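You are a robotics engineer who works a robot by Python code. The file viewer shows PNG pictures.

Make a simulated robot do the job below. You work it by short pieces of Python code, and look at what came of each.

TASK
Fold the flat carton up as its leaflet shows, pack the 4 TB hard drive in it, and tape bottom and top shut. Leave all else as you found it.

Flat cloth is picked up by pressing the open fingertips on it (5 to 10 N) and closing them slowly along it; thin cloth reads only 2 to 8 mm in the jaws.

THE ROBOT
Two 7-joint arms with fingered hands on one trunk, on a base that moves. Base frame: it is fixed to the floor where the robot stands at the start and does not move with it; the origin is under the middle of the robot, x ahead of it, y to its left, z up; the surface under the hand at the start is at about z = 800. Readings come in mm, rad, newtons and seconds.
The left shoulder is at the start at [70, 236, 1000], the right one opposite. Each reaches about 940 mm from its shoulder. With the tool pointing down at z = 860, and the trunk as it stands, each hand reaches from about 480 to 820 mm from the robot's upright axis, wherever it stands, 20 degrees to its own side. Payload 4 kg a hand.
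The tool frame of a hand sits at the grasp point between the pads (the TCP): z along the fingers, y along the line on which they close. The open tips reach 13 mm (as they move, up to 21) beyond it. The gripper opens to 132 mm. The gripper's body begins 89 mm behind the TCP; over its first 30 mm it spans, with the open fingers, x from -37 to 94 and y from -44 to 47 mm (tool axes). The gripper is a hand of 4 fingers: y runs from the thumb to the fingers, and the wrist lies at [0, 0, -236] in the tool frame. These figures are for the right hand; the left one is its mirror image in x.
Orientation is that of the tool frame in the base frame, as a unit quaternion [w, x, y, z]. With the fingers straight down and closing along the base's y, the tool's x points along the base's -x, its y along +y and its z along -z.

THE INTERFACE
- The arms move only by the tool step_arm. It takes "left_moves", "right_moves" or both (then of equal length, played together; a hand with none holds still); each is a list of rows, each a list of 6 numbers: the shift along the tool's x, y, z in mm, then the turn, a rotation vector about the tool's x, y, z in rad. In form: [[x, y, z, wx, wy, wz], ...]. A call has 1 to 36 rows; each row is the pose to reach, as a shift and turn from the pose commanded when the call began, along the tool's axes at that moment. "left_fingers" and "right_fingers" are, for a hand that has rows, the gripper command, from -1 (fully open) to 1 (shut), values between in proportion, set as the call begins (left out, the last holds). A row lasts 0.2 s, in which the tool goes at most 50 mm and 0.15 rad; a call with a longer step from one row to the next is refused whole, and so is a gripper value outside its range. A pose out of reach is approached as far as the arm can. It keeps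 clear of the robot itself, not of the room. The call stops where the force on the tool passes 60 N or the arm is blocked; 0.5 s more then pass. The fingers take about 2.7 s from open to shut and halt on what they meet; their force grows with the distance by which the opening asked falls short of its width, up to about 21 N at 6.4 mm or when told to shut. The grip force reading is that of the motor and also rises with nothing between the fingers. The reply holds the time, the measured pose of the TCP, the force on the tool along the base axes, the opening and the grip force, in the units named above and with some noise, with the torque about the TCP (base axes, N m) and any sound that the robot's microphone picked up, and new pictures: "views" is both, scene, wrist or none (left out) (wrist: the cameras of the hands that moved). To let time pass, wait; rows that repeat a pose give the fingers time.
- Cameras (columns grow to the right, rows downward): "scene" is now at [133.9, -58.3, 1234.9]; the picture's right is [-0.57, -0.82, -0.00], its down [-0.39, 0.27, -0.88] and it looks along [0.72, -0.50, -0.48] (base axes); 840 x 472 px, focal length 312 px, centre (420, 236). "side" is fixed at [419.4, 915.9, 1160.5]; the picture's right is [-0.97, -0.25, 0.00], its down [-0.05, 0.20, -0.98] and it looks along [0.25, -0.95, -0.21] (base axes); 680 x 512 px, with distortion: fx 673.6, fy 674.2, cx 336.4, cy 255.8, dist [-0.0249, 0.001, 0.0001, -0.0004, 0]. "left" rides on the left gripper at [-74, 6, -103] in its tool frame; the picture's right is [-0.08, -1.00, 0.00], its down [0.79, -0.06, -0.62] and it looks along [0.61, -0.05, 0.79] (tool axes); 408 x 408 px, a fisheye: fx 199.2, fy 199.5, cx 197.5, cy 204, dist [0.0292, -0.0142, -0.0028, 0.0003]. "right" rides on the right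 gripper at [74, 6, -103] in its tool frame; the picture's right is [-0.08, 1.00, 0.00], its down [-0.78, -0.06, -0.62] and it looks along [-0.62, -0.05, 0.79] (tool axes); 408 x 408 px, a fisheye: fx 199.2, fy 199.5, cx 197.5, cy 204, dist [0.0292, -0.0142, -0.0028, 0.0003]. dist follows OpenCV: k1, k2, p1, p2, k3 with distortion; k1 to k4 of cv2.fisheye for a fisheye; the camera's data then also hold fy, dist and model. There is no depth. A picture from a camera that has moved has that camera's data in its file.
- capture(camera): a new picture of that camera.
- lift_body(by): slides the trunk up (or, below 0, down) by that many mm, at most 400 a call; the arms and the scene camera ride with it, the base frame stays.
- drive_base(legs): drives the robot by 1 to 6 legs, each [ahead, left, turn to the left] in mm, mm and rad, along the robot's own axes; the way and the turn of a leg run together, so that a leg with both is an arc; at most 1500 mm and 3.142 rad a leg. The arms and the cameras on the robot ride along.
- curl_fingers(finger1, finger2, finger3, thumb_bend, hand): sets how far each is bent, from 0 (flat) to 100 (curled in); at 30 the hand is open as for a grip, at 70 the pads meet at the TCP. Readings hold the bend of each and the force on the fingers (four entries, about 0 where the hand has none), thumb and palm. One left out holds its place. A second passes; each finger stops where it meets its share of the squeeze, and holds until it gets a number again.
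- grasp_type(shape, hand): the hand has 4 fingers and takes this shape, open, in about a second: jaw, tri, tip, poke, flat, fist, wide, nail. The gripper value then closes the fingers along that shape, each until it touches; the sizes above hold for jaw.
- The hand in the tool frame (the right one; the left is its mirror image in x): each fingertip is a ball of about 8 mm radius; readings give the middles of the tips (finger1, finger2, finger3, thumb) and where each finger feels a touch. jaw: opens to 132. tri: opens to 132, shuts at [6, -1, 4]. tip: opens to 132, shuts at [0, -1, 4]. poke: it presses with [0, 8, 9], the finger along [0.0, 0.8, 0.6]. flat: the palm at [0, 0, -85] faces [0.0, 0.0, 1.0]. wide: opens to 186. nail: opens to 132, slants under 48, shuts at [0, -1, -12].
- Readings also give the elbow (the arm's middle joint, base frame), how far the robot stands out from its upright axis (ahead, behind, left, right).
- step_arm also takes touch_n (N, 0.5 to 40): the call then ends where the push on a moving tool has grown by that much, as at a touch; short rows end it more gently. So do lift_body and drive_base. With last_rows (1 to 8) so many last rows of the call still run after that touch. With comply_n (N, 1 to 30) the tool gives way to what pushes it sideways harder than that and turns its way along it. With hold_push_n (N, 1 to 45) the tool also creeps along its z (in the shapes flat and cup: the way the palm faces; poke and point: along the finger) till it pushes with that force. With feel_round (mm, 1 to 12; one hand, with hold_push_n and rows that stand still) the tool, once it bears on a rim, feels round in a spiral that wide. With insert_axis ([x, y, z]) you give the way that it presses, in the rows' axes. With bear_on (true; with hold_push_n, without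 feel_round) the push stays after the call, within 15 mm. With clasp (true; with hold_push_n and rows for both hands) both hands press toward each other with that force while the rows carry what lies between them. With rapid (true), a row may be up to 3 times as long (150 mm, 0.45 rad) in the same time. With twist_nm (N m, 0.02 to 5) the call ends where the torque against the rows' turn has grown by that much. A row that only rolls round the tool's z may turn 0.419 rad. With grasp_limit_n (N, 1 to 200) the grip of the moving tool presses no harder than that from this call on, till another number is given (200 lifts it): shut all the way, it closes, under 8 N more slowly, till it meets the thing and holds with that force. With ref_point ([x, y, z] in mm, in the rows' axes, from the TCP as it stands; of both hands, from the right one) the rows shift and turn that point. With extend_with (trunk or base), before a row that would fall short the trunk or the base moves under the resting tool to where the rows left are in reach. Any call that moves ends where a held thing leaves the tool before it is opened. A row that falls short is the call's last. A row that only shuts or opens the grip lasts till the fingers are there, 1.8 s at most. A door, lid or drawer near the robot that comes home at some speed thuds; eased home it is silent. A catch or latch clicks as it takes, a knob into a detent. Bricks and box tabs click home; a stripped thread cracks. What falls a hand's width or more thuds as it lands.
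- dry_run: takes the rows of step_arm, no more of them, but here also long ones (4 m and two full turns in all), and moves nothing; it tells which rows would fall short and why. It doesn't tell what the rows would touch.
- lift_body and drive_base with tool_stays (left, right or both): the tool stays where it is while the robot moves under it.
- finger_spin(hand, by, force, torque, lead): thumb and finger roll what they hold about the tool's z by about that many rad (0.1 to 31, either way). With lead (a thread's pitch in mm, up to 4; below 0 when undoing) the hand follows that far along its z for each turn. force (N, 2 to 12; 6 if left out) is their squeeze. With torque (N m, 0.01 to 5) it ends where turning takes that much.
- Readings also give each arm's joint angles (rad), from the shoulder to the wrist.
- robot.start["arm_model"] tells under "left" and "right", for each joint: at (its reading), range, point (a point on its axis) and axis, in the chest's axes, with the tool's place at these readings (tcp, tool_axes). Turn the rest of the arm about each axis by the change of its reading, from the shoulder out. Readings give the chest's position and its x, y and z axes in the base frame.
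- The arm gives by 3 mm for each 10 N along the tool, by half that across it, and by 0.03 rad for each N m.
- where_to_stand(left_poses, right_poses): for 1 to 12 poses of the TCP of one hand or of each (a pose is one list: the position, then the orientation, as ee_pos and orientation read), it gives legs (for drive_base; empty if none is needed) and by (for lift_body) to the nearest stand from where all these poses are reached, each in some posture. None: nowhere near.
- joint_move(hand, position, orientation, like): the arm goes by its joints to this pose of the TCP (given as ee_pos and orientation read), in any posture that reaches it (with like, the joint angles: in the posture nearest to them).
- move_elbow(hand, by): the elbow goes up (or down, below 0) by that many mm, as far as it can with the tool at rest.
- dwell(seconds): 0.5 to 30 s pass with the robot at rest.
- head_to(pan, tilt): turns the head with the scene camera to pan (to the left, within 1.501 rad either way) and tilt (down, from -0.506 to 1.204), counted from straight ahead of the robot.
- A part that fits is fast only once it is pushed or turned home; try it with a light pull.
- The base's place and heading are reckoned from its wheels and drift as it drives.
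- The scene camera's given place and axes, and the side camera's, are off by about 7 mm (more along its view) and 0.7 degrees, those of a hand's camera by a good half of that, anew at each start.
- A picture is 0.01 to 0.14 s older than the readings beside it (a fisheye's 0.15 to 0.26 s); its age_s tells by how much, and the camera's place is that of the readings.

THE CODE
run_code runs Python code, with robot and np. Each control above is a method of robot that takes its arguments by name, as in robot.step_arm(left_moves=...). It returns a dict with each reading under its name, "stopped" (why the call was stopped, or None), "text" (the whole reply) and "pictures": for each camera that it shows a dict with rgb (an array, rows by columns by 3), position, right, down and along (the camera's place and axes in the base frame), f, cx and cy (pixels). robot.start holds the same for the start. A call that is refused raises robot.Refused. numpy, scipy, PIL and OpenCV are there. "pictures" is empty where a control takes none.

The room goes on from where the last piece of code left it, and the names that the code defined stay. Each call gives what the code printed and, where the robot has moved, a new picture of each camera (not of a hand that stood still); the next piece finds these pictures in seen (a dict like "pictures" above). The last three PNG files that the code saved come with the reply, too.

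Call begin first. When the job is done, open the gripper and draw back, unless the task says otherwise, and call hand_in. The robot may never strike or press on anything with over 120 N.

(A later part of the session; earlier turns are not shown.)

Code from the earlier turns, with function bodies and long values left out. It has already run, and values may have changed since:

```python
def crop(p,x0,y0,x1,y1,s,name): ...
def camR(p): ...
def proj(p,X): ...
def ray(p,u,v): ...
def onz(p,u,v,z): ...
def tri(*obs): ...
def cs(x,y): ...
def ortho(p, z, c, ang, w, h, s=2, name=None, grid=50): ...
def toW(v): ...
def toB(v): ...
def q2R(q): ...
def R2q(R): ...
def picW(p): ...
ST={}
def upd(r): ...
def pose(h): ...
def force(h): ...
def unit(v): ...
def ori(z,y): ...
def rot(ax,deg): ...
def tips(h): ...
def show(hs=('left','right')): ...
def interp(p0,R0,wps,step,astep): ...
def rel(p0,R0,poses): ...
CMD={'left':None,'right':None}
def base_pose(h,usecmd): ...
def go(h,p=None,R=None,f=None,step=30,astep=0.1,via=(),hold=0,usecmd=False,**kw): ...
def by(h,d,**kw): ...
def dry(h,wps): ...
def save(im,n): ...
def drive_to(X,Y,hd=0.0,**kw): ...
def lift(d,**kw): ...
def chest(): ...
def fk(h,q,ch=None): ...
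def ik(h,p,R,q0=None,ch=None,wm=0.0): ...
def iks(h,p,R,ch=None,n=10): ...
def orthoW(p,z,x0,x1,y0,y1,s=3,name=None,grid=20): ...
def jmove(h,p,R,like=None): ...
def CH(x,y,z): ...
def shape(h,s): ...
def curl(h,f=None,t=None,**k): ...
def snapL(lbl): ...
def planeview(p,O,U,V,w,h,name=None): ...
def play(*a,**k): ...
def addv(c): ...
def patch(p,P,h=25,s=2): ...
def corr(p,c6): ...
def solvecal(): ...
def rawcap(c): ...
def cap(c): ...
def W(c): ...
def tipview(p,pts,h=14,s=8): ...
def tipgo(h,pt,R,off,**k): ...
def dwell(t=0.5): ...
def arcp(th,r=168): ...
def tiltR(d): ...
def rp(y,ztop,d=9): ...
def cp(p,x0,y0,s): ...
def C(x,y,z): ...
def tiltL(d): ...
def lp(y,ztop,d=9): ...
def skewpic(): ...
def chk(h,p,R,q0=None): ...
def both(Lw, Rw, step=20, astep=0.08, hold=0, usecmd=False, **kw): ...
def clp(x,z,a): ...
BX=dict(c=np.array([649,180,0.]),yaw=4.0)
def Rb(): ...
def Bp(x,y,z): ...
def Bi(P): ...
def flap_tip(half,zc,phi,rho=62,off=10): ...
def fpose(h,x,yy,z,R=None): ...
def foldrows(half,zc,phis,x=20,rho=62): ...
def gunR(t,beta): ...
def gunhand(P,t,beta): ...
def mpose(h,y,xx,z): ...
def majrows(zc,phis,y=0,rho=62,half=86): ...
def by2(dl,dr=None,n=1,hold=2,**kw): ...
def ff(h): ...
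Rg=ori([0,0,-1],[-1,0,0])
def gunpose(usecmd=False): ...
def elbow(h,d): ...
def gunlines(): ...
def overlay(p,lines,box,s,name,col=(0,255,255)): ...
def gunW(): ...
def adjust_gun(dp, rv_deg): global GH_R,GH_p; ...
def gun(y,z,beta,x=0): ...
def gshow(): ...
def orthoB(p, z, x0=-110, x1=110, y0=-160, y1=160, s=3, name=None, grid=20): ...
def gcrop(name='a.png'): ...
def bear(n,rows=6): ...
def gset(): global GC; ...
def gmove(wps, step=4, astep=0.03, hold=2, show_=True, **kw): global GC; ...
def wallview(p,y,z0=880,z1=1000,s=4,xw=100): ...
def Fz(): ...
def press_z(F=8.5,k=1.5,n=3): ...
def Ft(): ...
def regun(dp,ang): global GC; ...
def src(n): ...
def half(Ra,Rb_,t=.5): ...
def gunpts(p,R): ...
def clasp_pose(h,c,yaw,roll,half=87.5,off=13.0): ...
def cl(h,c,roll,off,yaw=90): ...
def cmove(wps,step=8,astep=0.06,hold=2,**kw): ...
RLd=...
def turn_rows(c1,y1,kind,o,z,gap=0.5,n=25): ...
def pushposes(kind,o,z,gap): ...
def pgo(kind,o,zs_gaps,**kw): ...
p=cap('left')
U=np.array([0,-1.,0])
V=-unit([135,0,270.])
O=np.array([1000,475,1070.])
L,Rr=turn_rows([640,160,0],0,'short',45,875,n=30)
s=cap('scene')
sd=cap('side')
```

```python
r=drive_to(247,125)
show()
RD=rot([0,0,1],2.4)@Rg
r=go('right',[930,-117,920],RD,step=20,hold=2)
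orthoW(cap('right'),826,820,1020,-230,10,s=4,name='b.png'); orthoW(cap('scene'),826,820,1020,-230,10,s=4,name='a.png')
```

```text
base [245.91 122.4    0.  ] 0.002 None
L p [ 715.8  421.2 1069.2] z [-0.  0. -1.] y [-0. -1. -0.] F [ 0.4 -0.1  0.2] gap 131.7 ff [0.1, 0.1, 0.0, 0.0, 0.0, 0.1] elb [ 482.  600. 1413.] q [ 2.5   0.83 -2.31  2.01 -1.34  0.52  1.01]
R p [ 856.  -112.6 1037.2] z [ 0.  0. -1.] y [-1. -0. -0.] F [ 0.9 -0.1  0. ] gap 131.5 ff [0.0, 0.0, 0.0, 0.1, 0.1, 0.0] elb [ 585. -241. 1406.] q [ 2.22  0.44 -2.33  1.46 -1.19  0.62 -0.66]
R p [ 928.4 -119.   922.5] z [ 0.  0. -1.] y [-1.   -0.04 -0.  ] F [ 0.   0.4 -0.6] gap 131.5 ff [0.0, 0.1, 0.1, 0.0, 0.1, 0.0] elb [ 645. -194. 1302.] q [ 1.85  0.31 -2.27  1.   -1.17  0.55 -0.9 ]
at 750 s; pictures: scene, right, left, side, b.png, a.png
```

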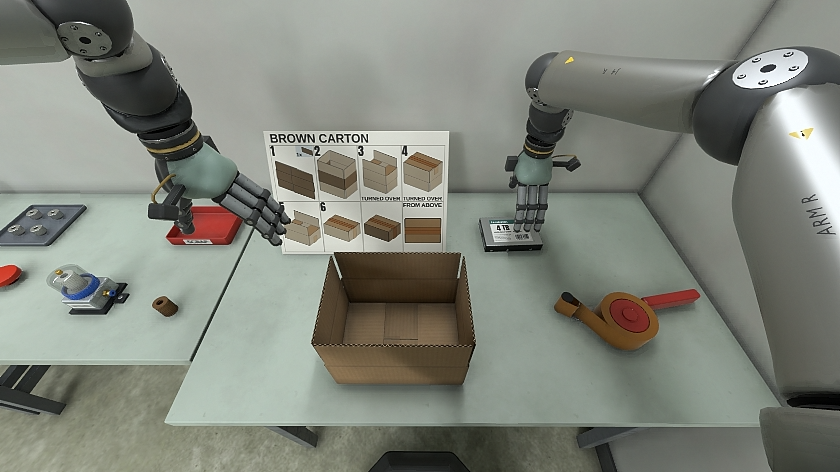

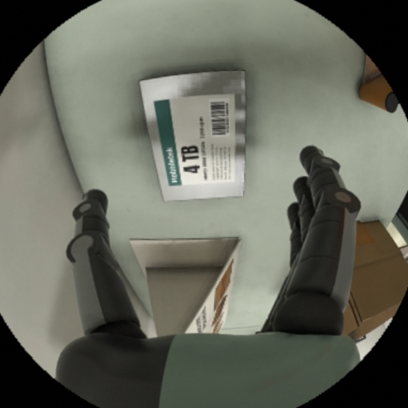

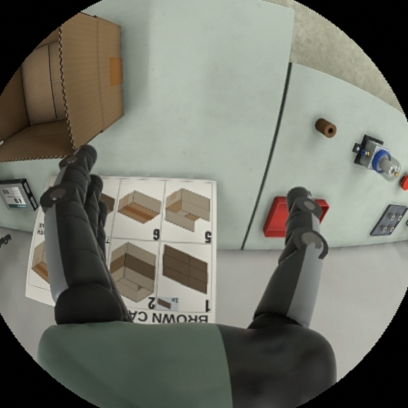

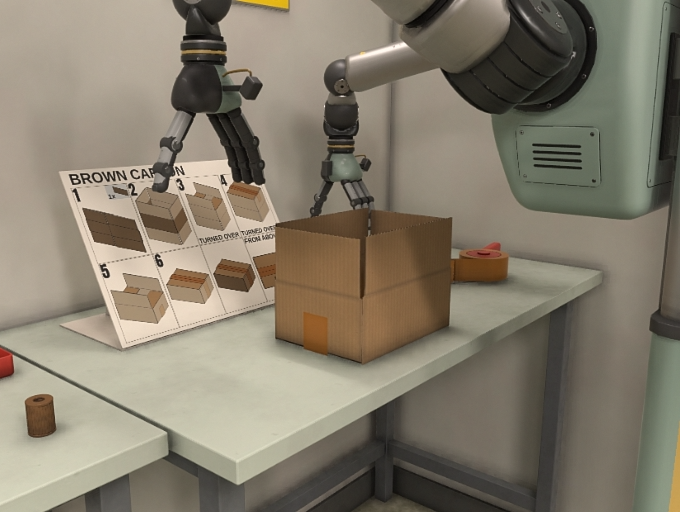

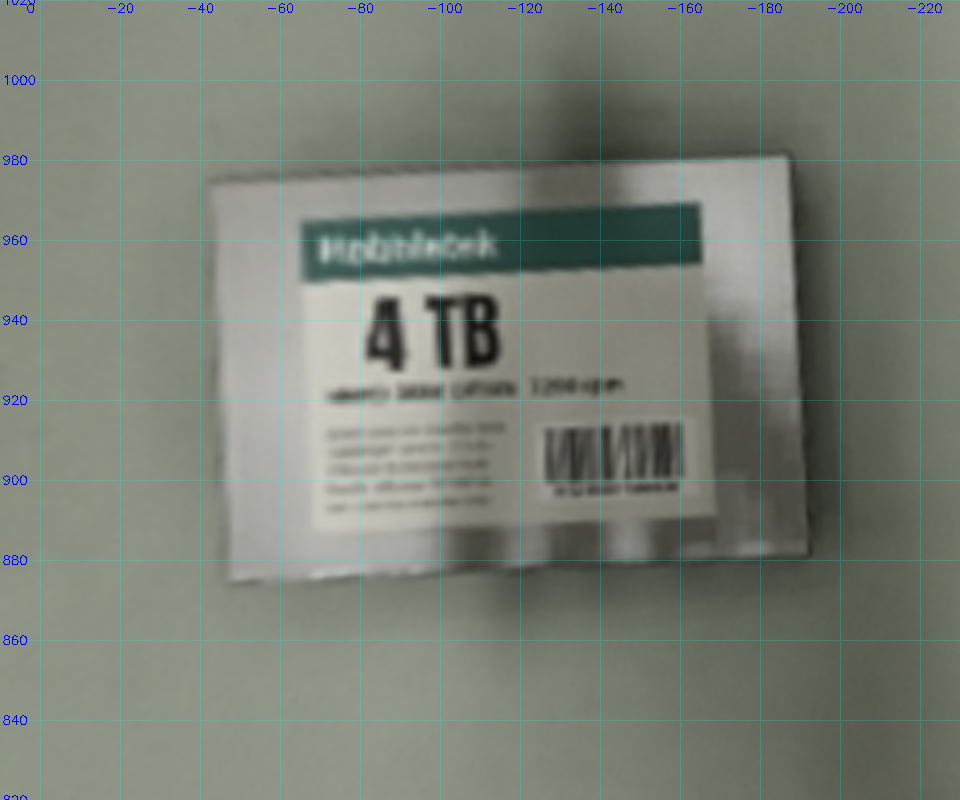

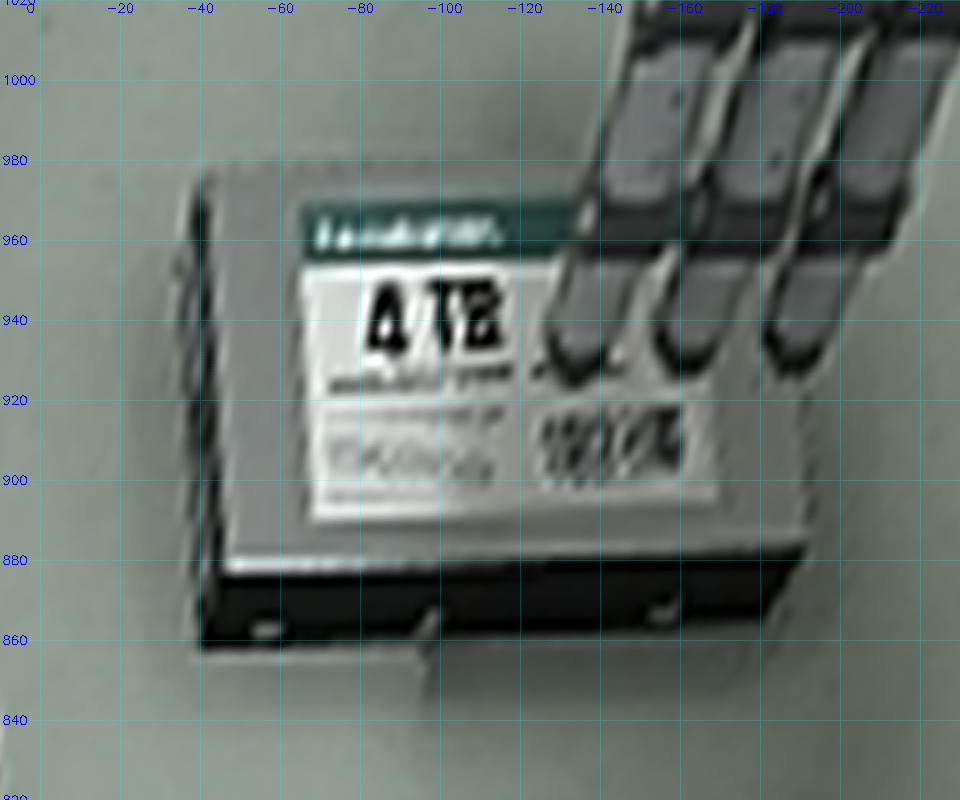

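```python
RD=rot([0,0,1],2.6)@Rg
r=go('right',[927.5,-117,845],RD,step=15,hold=1,quiet=True)
r=go('right',[927.5,-117,817.5],RD,step=4,touch_n=5,hold=2)
print(tips('right').round(1))
```

```text
R p [ 927.1 -117.1  819.6] z [ 0.  0. -1.] y [-1.   -0.05 -0.  ] F [ 0.8 -0.8  0.1] gap 131.5 ff [0.0, 0.0, 0.0, 0.1, 0.0, 0.0] elb [ 654. -185. 1232.] q [ 1.62  0.28 -2.21  0.87 -1.09  0.42 -0.94]
[[ 854.6 -144.   814. ]
 [ 854.8 -120.7  813.6]
 [ 851.8  -98.3  814.3]
 [1003.  -113.2  815.8]]
at 753 s; pictures: scene, right, side
```

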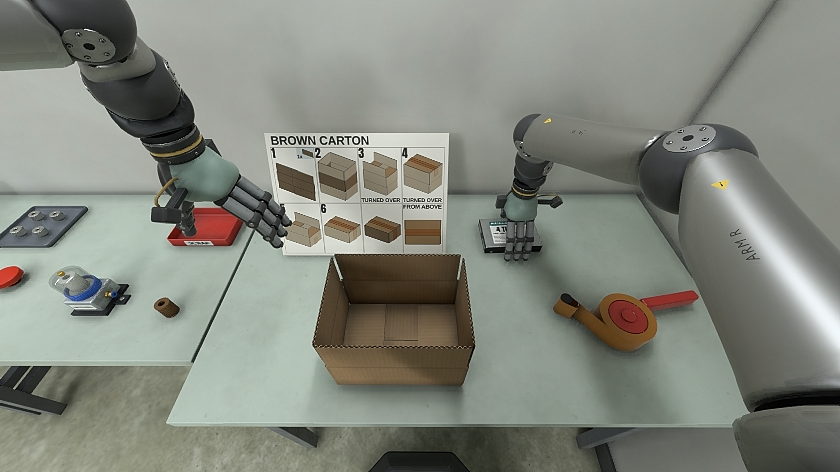

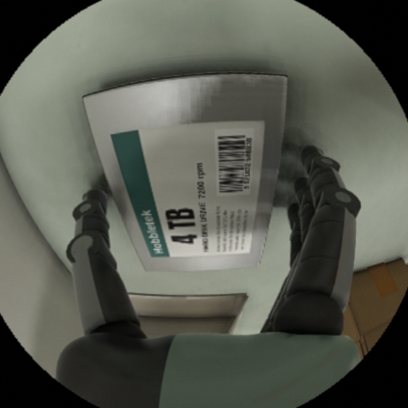

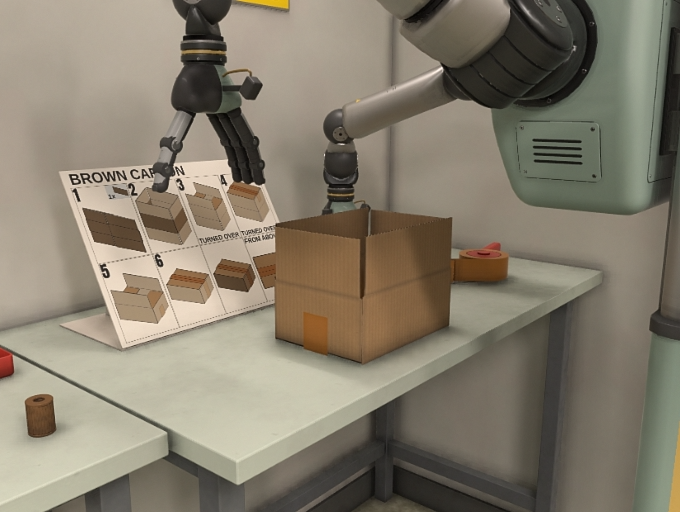

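```python
r=go('right',[927.3,-117,816],RD,step=2,hold=2,quiet=True)
r=go('right',[927.3,-117,816],RD,f=1,hold=9,usecmd=True)
print(tips('right').round(1)); PD=pose('right')
r=go('right',[927.3,-117,835],RD,step=3,hold=3,usecmd=True)
print(toW(ST['right_wrist_torque']))
orthoW(cap('right'),826+pose('right')[0][2]-PD[0][2],820,1020,-230,10,s=4,name='b.png')
```

```text
R p [ 926.5 -116.   814.5] z [-0.01 -0.   -1.  ] y [-1.   -0.04  0.01] F [ 2.2  1.  -0.2] gap 92.7 ff [7.0, 7.1, 7.4, 0.0, 23.4, 0.0] elb [ 658. -181. 1228.] q [ 1.61  0.27 -2.22  0.84 -1.1   0.44 -0.95]
[[ 875.  -140.7  810.1]
 [ 873.6 -117.6  809.9]
 [ 872.8  -95.4  811. ]
 [ 986.3 -113.   810. ]]
R p [ 926.5 -118.   833. ] z [-0.01 -0.   -1.  ] y [-1.   -0.04  0.01] F [ 0.6 -0.1 -6.3] gap 92.6 ff [7.5, 7.6, 7.8, 0.1, 22.7, 0.0] elb [ 658. -187. 1241.] q [ 1.65  0.28 -2.21  0.88 -1.13  0.44 -0.94]
[0.01 0.03 0.  ]
at 760 s; pictures: scene, right, side, b.png
```

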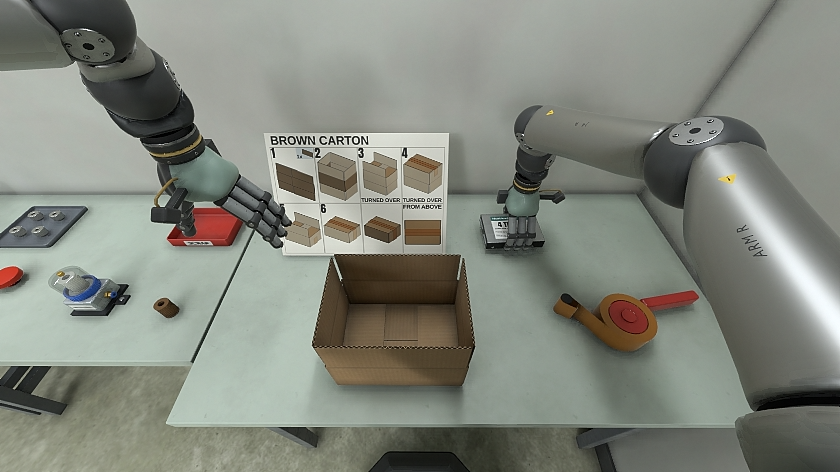

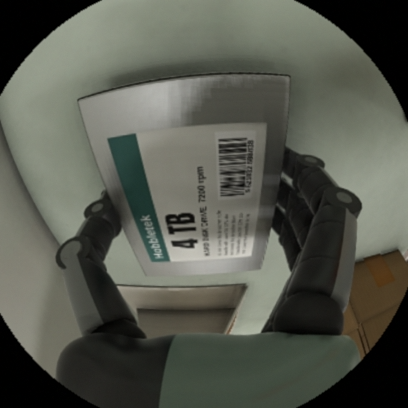

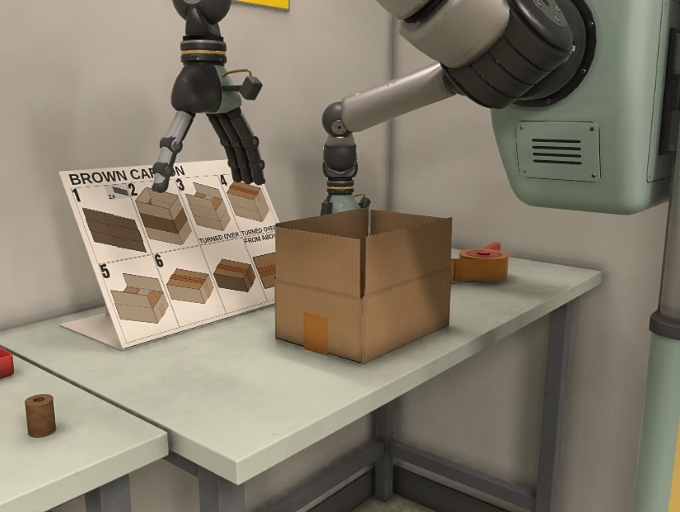

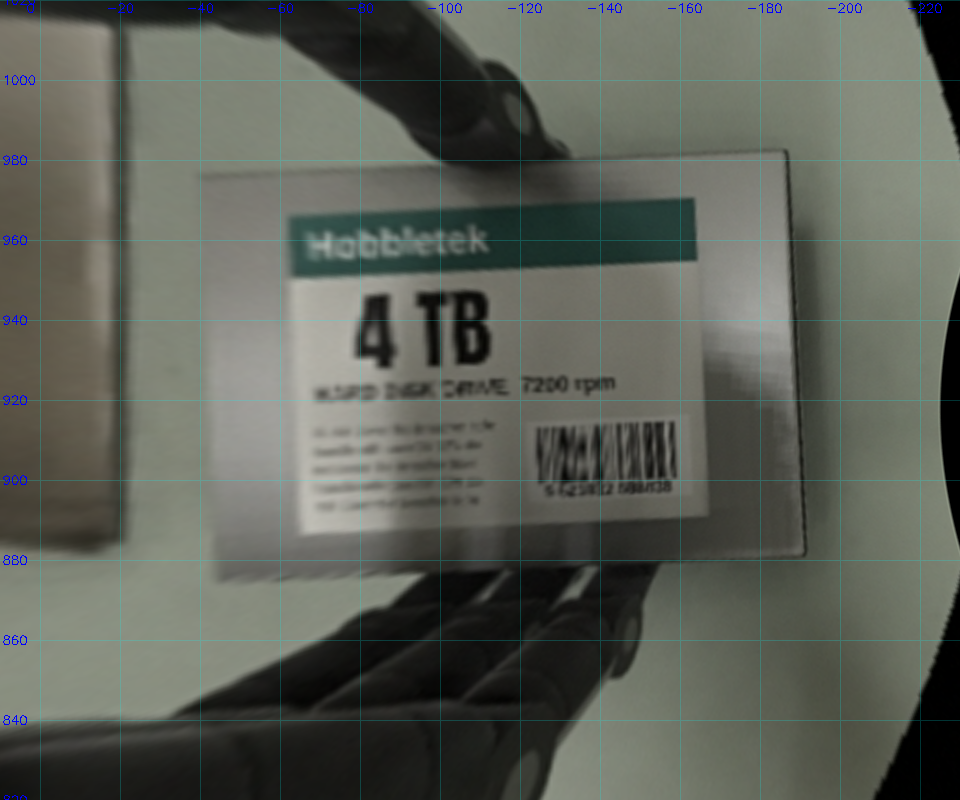

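```python
r=go('right',[800,-117,1035],Rg,via=[([920,-117,900],RD)],step=15)
if not r['stopped']:
    r=drive_to(92.5,125); show()
    s=cap('scene'); orthoB(s,989,name='a.png')
    RI=rot([0,0,1],BX['yaw'])@Rg
    dry('right',[(Bp(-2,0,1035),RI),(Bp(-2,0,820),RI)])
```

```text
R p [ 799.7 -114.7 1036.7] z [-0. -0. -1.] y [-1. -0.  0.] F [ 0.3  0.  -6.6] gap 92.4 ff [7.3, 7.3, 7.6, 0.1, 22.4, 0.1] elb [ 566. -287. 1400.] q [ 2.21  0.6  -2.19  1.7  -1.29  0.48 -0.57]
base [ 88.96 123.75   0.  ] 0.0 None
L p [ 560.2  422.1 1069.8] z [ 0.01  0.   -1.  ] y [-0. -1. -0.] F [-0.5 -0.4  1.6] gap 131.7 ff [0.0, 0.0, 0.0, 0.0, 0.1, 0.0] elb [ 332.  605. 1418.] q [ 2.49  0.84 -2.31  2.02 -1.33  0.51  1.02]
R p [ 645.8 -112.7 1036. ] z [-0. -0. -1.] y [-1. -0.  0.] F [ 0.7 -0.3 -6.9] gap 92.4 ff [7.5, 7.4, 7.8, 0.1, 22.4, 0.1] elb [ 413. -286. 1399.] q [ 2.21  0.6  -2.19  1.7  -1.29  0.48 -0.57]
every row is in reach
right fingertips at the last pose, as now bent (base frame): [[589.0, -122.0, 815.0], [598.0, -101.0, 815.0], [608.0, -81.0, 814.0], [701.0, -150.0, 816.0]]
at 766 s; pictures: scene, right, left, side, a.png
```

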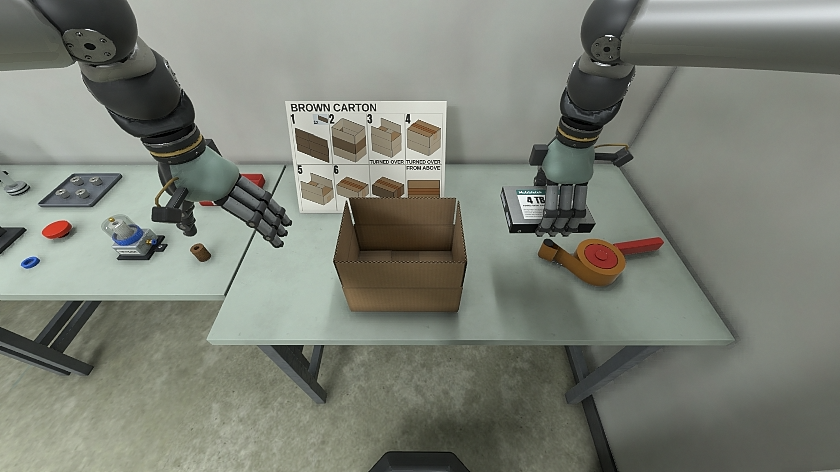

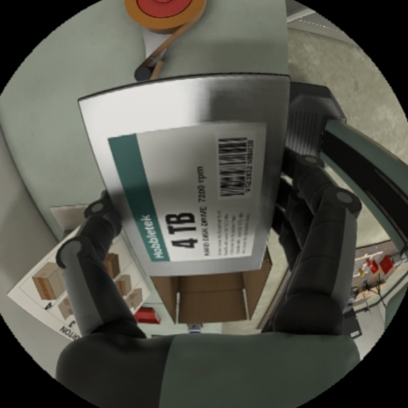

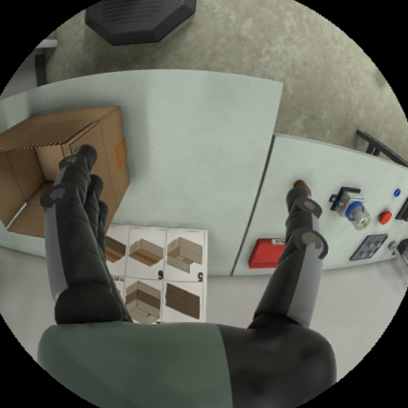

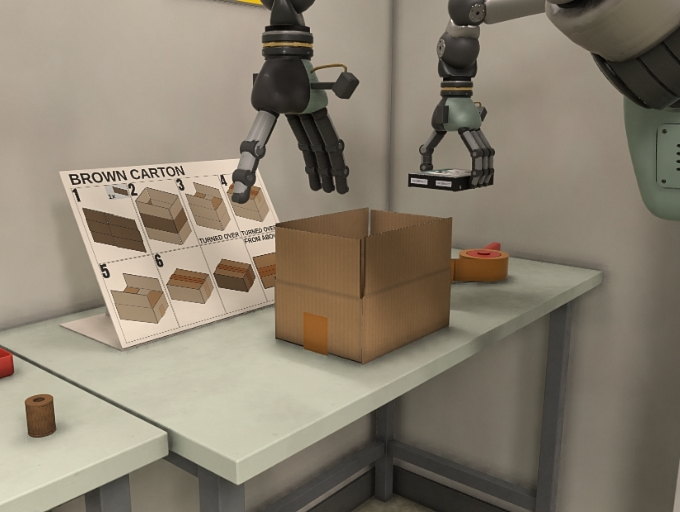

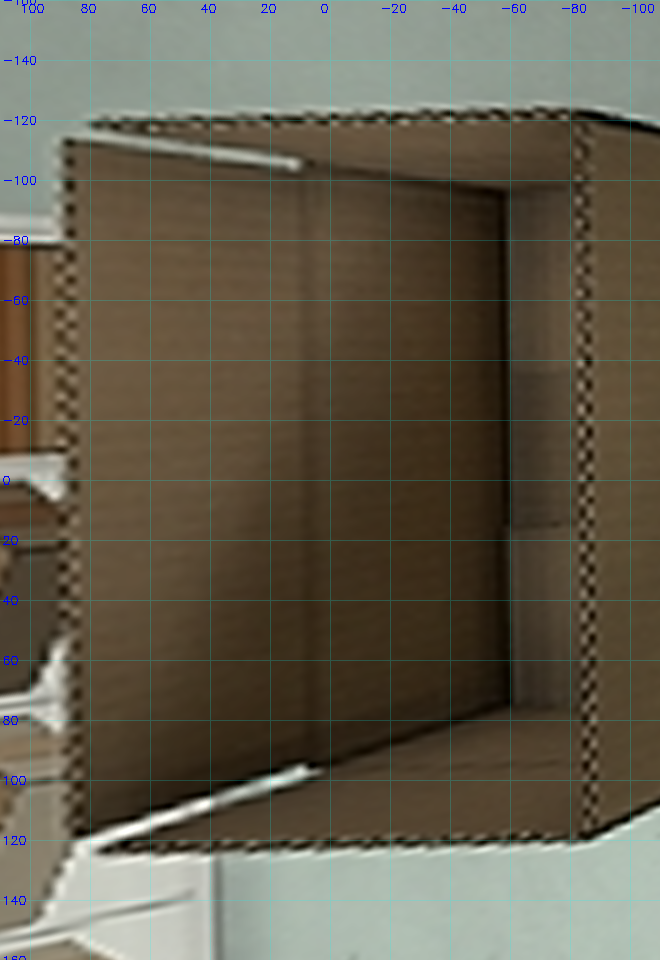

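```python
r=go('right',Bp(-2,1,1035),RI,step=20,hold=2)
r=go('right',Bp(-2,1,930),RI,step=6,touch_n=4,hold=1)
```

```text
R p [ 638.5  161.8 1034.1] z [ 0. -0. -1.] y [-1.  0. -0.] F [-0.1 -0.6 -5.5] gap 92.4 ff [7.3, 7.3, 7.5, 0.0, 22.2, 0.1] elb [ 466.  -79. 1398.] q [ 2.11 -0.01 -2.02  1.41 -1.22  0.6  -0.17]
R p [636.5 163.1 930.5] z [-0.   -0.01 -1.  ] y [-1.    0.01  0.  ] F [ 0.9  0.9 -6.1] gap 92.3 ff [7.3, 7.2, 7.6, 0.0, 22.0, 0.0] elb [ 487.  -74. 1338.] q [ 1.93 -0.02 -2.08  1.42 -1.12  0.42 -0.11]
at 774 s; pictures: scene, right, side
```

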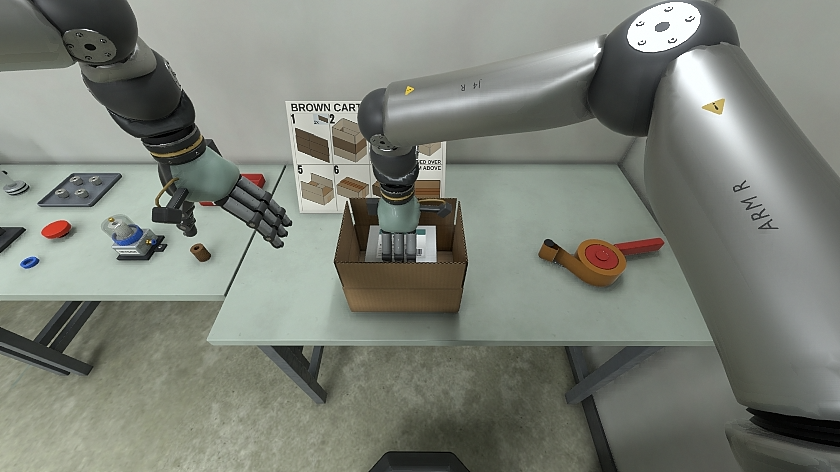

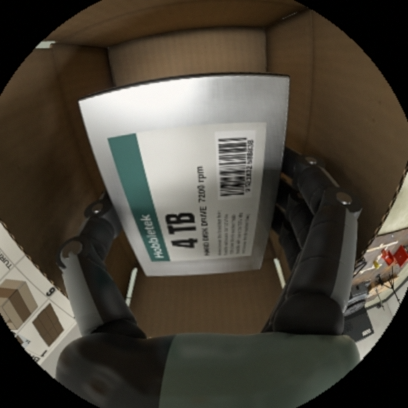

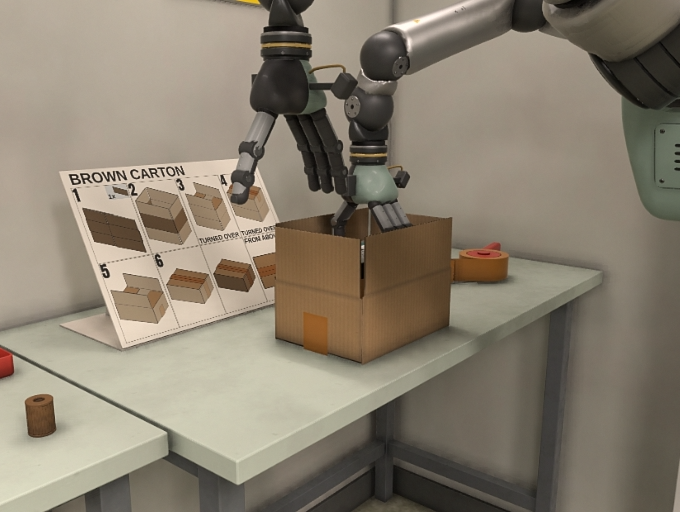

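```python
r=go('right',Bp(-1.5,4,835),RI,step=5,touch_n=4,hold=1)
if not r['stopped']:
    r=go('right',Bp(-1.5,4,814),RI,step=1.5,touch_n=4)
    dwell(0.5); show(('right',))
```

```text
R p [639.8 164.9 836. ] z [-0.01  0.   -1.  ] y [-1.    0.    0.01] F [-0.4 -0.1 -7.3] gap 92.3 ff [7.2, 7.2, 7.4, 0.0, 21.8, 0.1] elb [ 503.  -60. 1280.] q [ 1.75 -0.07 -2.17  1.32 -1.01  0.32 -0.14]
R p [638.1 164.6 822.3] z [ 0.    0.01 -1.  ] y [-1.  0. -0.] F [ 0.1  0.6 -5.5] gap 92.4 ff [7.5, 7.8, 7.9, 0.1, 23.1, 0.0] elb [ 503.  -60. 1273.] q [ 1.73 -0.07 -2.17  1.32 -0.99  0.29 -0.14]
STOPPED: stopped in row 11 (right hand): the force on the tool changed by as much as was asked; the commanded pose now lies on the row's line, as far along as the tool got
R p [638.1 164.6 822.4] z [ 0.    0.01 -1.  ] y [-1.  0. -0.] F [ 0.1  0.6 -5.7] gap 92.4 ff [7.7, 7.7, 7.9, 0.0, 23.0, 0.1] elb [ 503.  -60. 1273.] q [ 1.73 -0.07 -2.17  1.32 -0.99  0.29 -0.14]
at 782 s; pictures: scene, right, side
```

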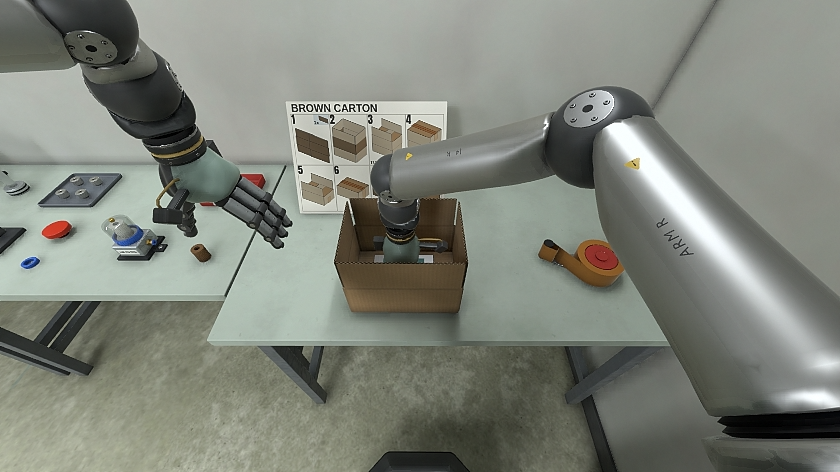

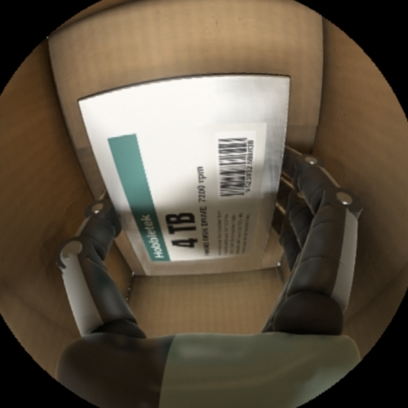

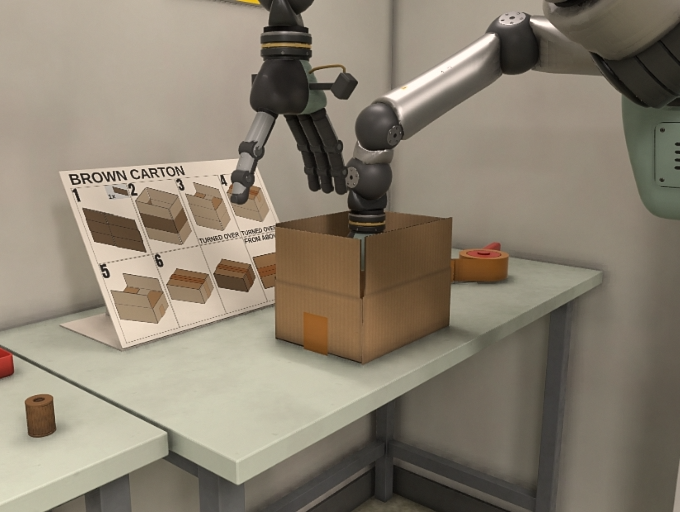

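```python
p,R=pose('right'); CMD['right']=(p,R)
for i in range(4):
    r=by('right',[0,0,-1.3],usecmd=True,hold=3)
    if force('right')[2]>-1.0: break
p,R=CMD['right']
r=go('right',p,R,f=-0.72,hold=6,usecmd=True)
print(Bi(tips('right')).round(1))
r=go('right',p+[0,0,45],R,step=5,usecmd=True,quiet=True)
r=go('right',p+[0,0,220],R,step=12)
```

```text
R p [637.8 164.  823.5] z [-0.    0.01 -1.  ] y [-1.  0.  0.] F [-0.5 -0.8 -2.2] gap 92.4 ff [7.4, 7.7, 7.9, 0.0, 23.0, 0.0] elb [ 502.  -58. 1271.] q [ 1.73 -0.07 -2.18  1.31 -0.99  0.3  -0.14]
R p [637.8 164.  823.3] z [-0.    0.01 -1.  ] y [-1.  0.  0.] F [ 1.   0.2 -1.4] gap 92.2 ff [7.2, 7.6, 7.7, 0.1, 23.3, 0.0] elb [ 504.  -58. 1269.] q [ 1.73 -0.07 -2.18  1.31 -0.99  0.3  -0.14]
R p [637.5 164.  823. ] z [-0.01  0.01 -1.  ] y [-1.    0.    0.01] F [1.3 0.1 2.7] gap 92.1 ff [7.4, 7.5, 7.8, 0.0, 24.0, 0.0] elb [ 507.  -60. 1269.] q [ 1.72 -0.07 -2.18  1.31 -0.99  0.3  -0.14]
R p [637.7 164.  822.7] z [-0.01  0.01 -1.  ] y [-1.    0.    0.01] F [-0.6  1.  -0.4] gap 113.1 ff [0.0, 0.0, 0.0, 0.0, 0.1, 0.0] elb [ 507.  -60. 1269.] q [ 1.72 -0.07 -2.18  1.3  -1.    0.31 -0.15]
[[-67.5 -19.9 818. ]
 [-66.9   2.5 818.3]
 [-67.3  25.9 818.3]
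 [ 63.9   2.5 818.7]]
R p [ 638.4  164.6 1037.4] z [ 0.    0.01 -1.  ] y [-1.  0. -0.] F [-0.4  0.9  0.8] gap 113.1 ff [0.0, 0.0, 0.0, 0.0, 0.0, 0.1] elb [ 467.  -83. 1399.] q [ 2.1  -0.   -1.99  1.4  -1.23  0.58 -0.17]
at 794 s; pictures: scene, right, side
```

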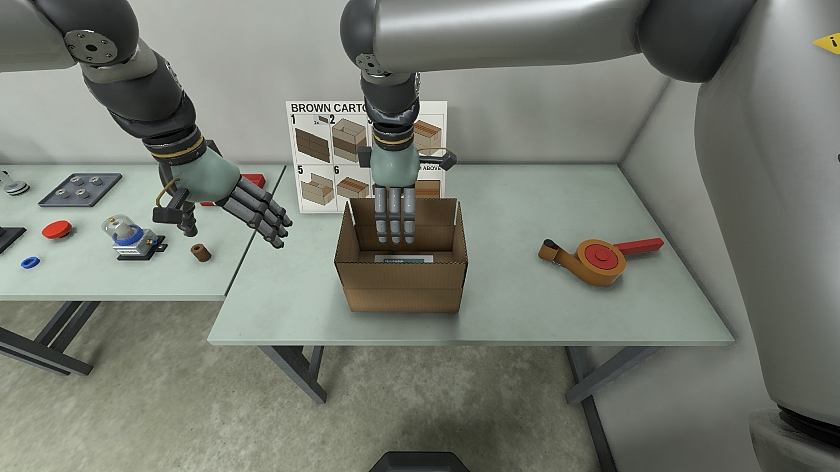

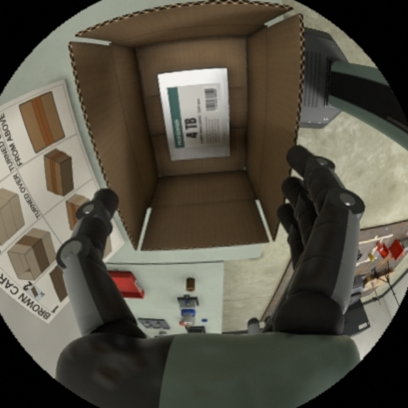

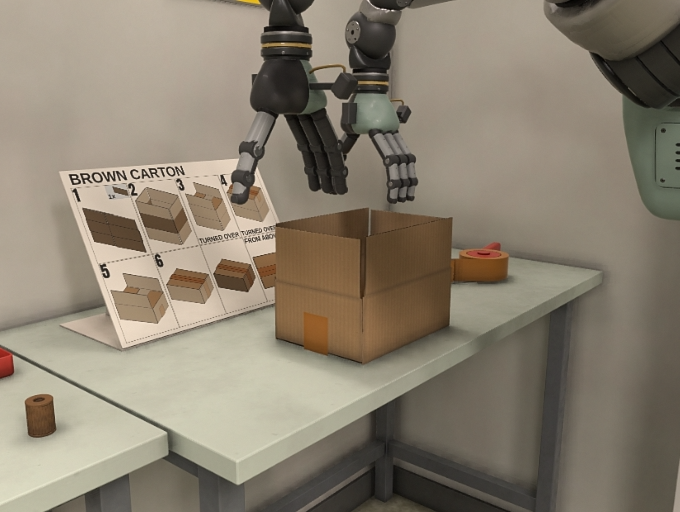

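```python
L,Rr=foldrows(121.5,900,[0]); 
a=fpose('left',20,150,1040); b=fpose('right',20,150,1040)
r=both([a],[b],step=25,fl=-1,fr=-1)
sd=cap('side')
lines=[]
for z in(800,900,985.5): lines.append(np.array([Bp(x,124,z) for x in np.linspace(-87,87,10)]))
for z in(800,903.5,989): lines.append(np.array([Bp(-87.5,y,z) for y in np.linspace(-124,124,10)]))
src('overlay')
overlay(sd,[l[[0,2]] for l in lines]+[l[[-3,-1]] for l in lines],(260,190,470,375),5,'a.png')
```

```text
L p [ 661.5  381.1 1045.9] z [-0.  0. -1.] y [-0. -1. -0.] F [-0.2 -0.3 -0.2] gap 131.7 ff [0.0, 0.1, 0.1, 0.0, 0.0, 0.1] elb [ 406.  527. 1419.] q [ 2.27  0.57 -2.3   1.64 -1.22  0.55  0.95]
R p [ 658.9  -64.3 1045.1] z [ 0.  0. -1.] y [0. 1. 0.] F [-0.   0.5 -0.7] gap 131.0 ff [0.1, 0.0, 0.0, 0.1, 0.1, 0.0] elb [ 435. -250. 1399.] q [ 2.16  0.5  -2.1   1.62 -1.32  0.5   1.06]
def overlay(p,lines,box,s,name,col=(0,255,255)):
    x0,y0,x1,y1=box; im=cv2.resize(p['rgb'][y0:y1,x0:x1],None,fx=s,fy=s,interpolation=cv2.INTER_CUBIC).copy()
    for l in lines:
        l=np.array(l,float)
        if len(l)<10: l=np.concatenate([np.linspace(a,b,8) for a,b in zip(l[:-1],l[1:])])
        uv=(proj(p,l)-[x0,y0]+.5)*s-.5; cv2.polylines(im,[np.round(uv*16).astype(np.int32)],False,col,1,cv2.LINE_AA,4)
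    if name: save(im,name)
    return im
at 799 s; pictures: scene, right, left, side, a.png
```

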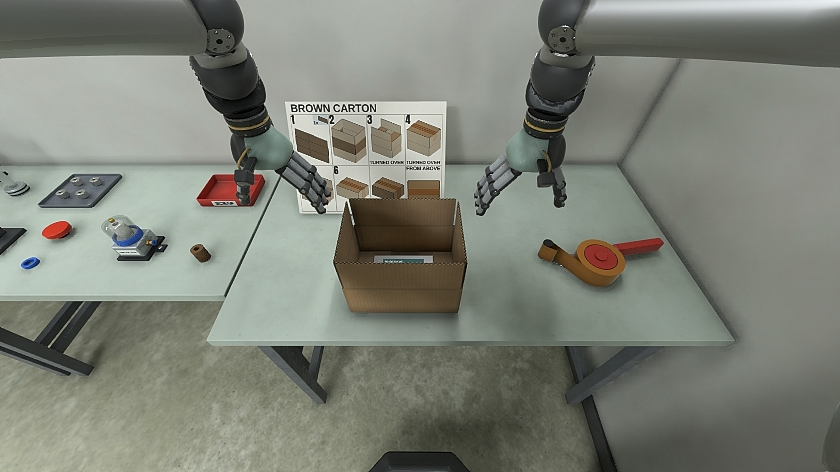

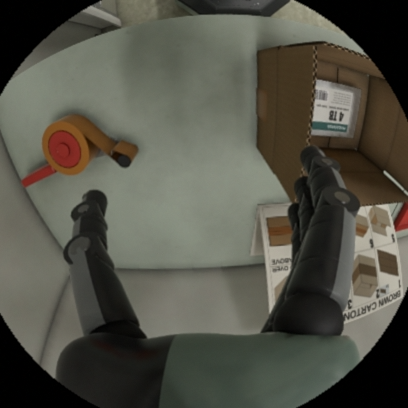

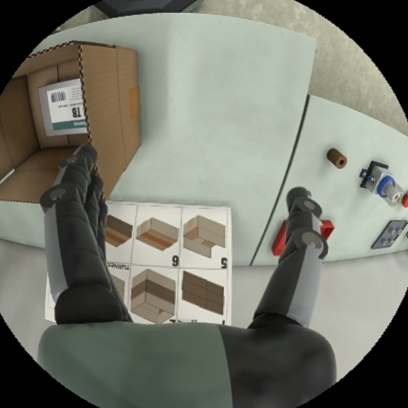

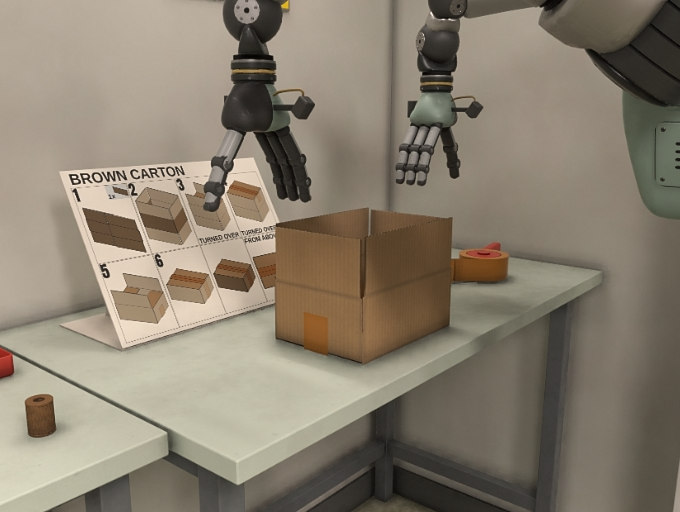

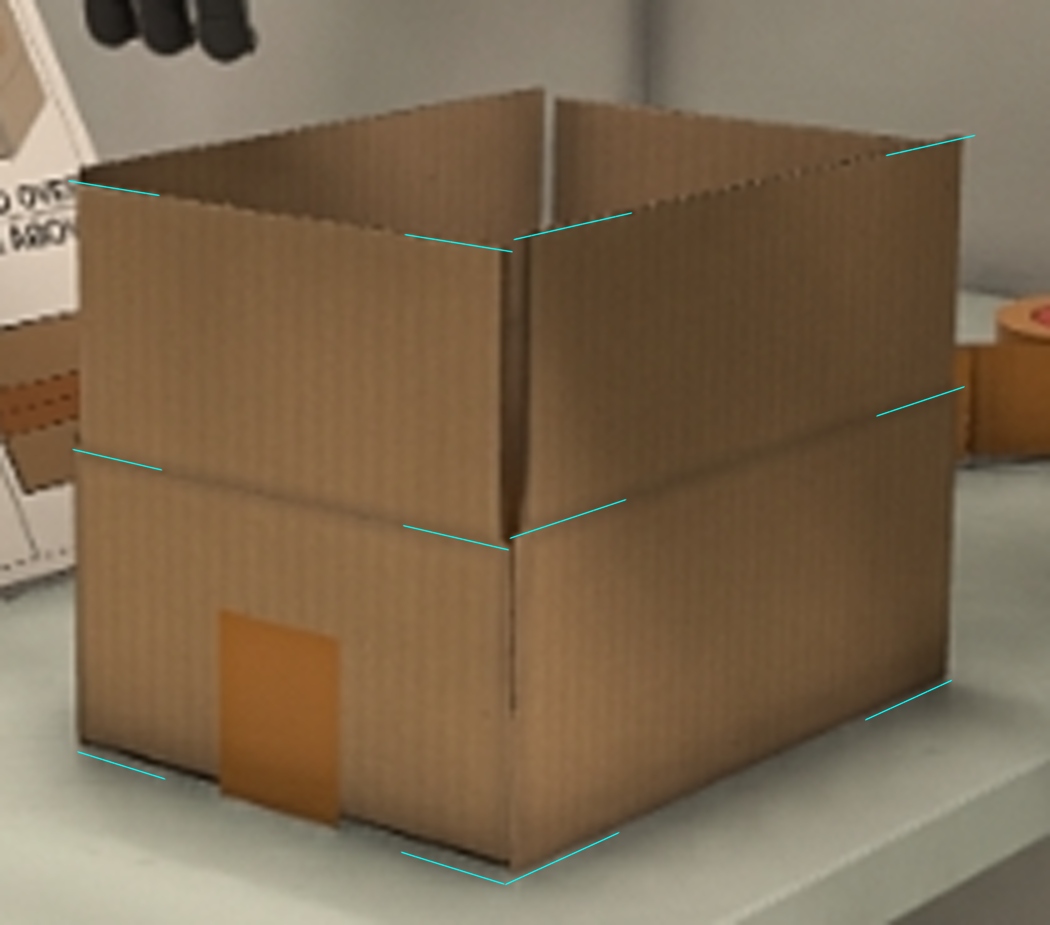

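```python
r=both([fpose('left',20,145,965)],[fpose('right',20,145,965)],step=20,quiet=True)
L,Rr=foldrows(121.5,900,list(range(-6,91,4)))
r=play(L=L+L[-1:]*2,R=Rr+Rr[-1:]*2)
print(Bi(tips('left')).round(1).tolist(),Bi(tips('right')).round(1).tolist())
```

```text
L p [660.7 294.3 917.5] z [ 0.   -0.01 -1.  ] y [-0.   -1.    0.01] F [0.1 1.  3.1] gap 131.5 ff [0.6, 1.8, 0.5, 0.1, 0.0, 0.0] elb [ 469.  489. 1341.] q [ 1.95  0.45 -2.18  1.63 -1.1   0.31  1.15]
R p [658.8  28.2 915.8] z [ 0.01  0.   -1.  ] y [0.01 1.   0.  ] F [-0.5 -0.9  3.1] gap 131.8 ff [1.1, 1.4, 0.5, 0.0, 0.1, 0.0] elb [ 485. -189. 1330.] q [ 1.89  0.31 -2.09  1.57 -1.14  0.3   1.26]
[[-3.4, 57.9, 913.2], [19.5, 59.3, 912.7], [43.5, 59.1, 912.9], [19.2, 210.0, 913.6]] [[-3.0, -57.2, 911.5], [19.0, -58.7, 910.5], [42.8, -59.2, 910.7], [18.6, -208.5, 913.3]]
at 806 s; pictures: scene, right, left, side
```

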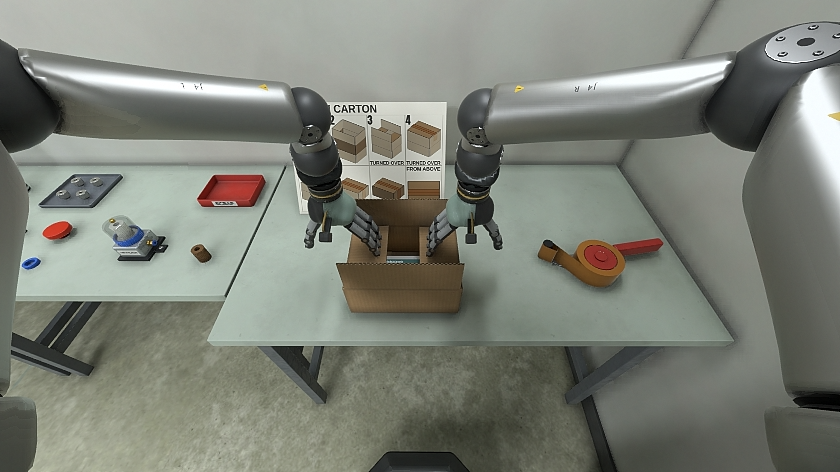

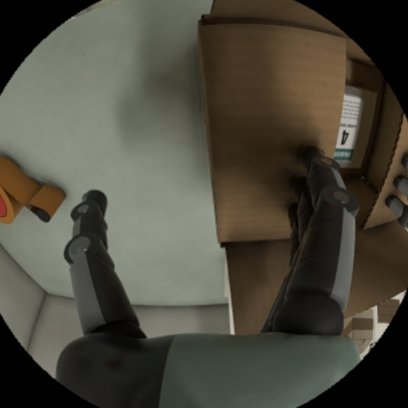

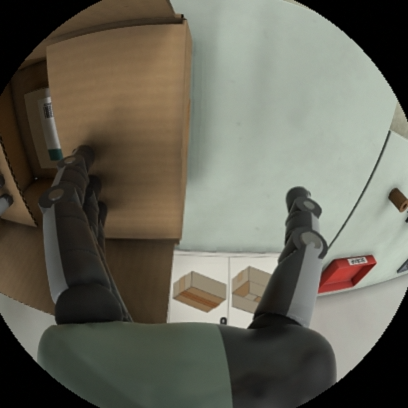

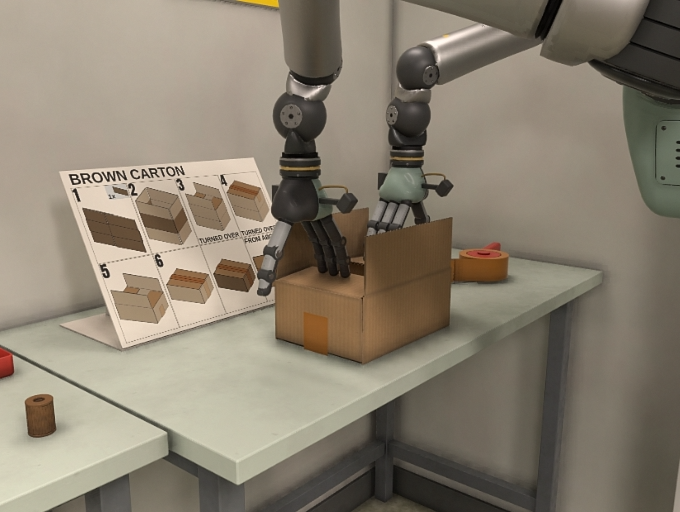

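```python
L,Rr=foldrows(121.5,900,list(range(93,124,3)))
r=play(L=L+L[-1:]*6,R=Rr+Rr[-1:]*6,usecmd=True)
L,Rr=foldrows(121.5,900,list(range(120,70,-4)))
r=play(L=L,R=Rr,usecmd=True,quiet=True)
r=both([fpose('left',20,75,960),fpose('left',20,120,1020)],[fpose('right',20,75,960),fpose('right',20,120,1020)],step=15)
dwell(3)
def flaplines(phi,s,half=121.5,zc=900,Lf=85.5,w=80):
    a=np.radians(phi); y=s*(half-Lf*np.sin(a)); z=zc+Lf*np.cos(a)+1.5
    return np.array([Bp(-w,s*half,zc+1.5),Bp(-w,y,z),Bp(w,y,z),Bp(w,s*half,zc+1.5)])
s=cap('scene'); overlay(s,[flaplines(90,1),flaplines(90,-1)],(320,185,480,325),6,'a.png')
sd=cap('side'); overlay(sd,[flaplines(90,1),flaplines(90,-1)],(260,190,470,375),5,'b.png');
```

```text
L p [660.9 296.9 880.9] z [ 0.   -0.01 -1.  ] y [-0.   -1.    0.01] F [ 0.1 -0.3  2.6] gap 131.1 ff [1.5, 0.7, 0.8, 0.0, 0.0, 0.0] elb [ 475.  484. 1316.] q [ 1.9   0.44 -2.22  1.61 -1.04  0.27  1.15]
R p [658.6  23.8 881.3] z [ 0.01  0.01 -1.  ] y [0.01 1.   0.01] F [0.2 0.7 3.8] gap 131.8 ff [0.7, 1.3, 1.2, 0.1, 0.0, 0.1] elb [ 492. -189. 1309.] q [ 1.85  0.3  -2.13  1.56 -1.09  0.26  1.26]
L p [ 662.   356.2 1025.7] z [ 0. -0. -1.] y [-0.01 -1.    0.  ] F [-1.2 -0.2 -0.4] gap 131.5 ff [0.1, 0.0, 0.1, 0.0, 0.0, 0.1] elb [ 423.  525. 1396.] q [ 2.17  0.56 -2.19  1.65 -1.26  0.47  1.  ]
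R p [ 659.5  -32.6 1024.4] z [-0. -0. -1.] y [ 0.01  1.   -0.  ] F [-0.8  0.2  0.2] gap 131.7 ff [0.1, 0.0, 0.1, 0.0, 0.0, 0.0] elb [ 448. -230. 1394.] q [ 2.12  0.43 -2.1   1.62 -1.27  0.48  1.14]
at 818 s; pictures: scene, right, left, side, a.png, b.png
```

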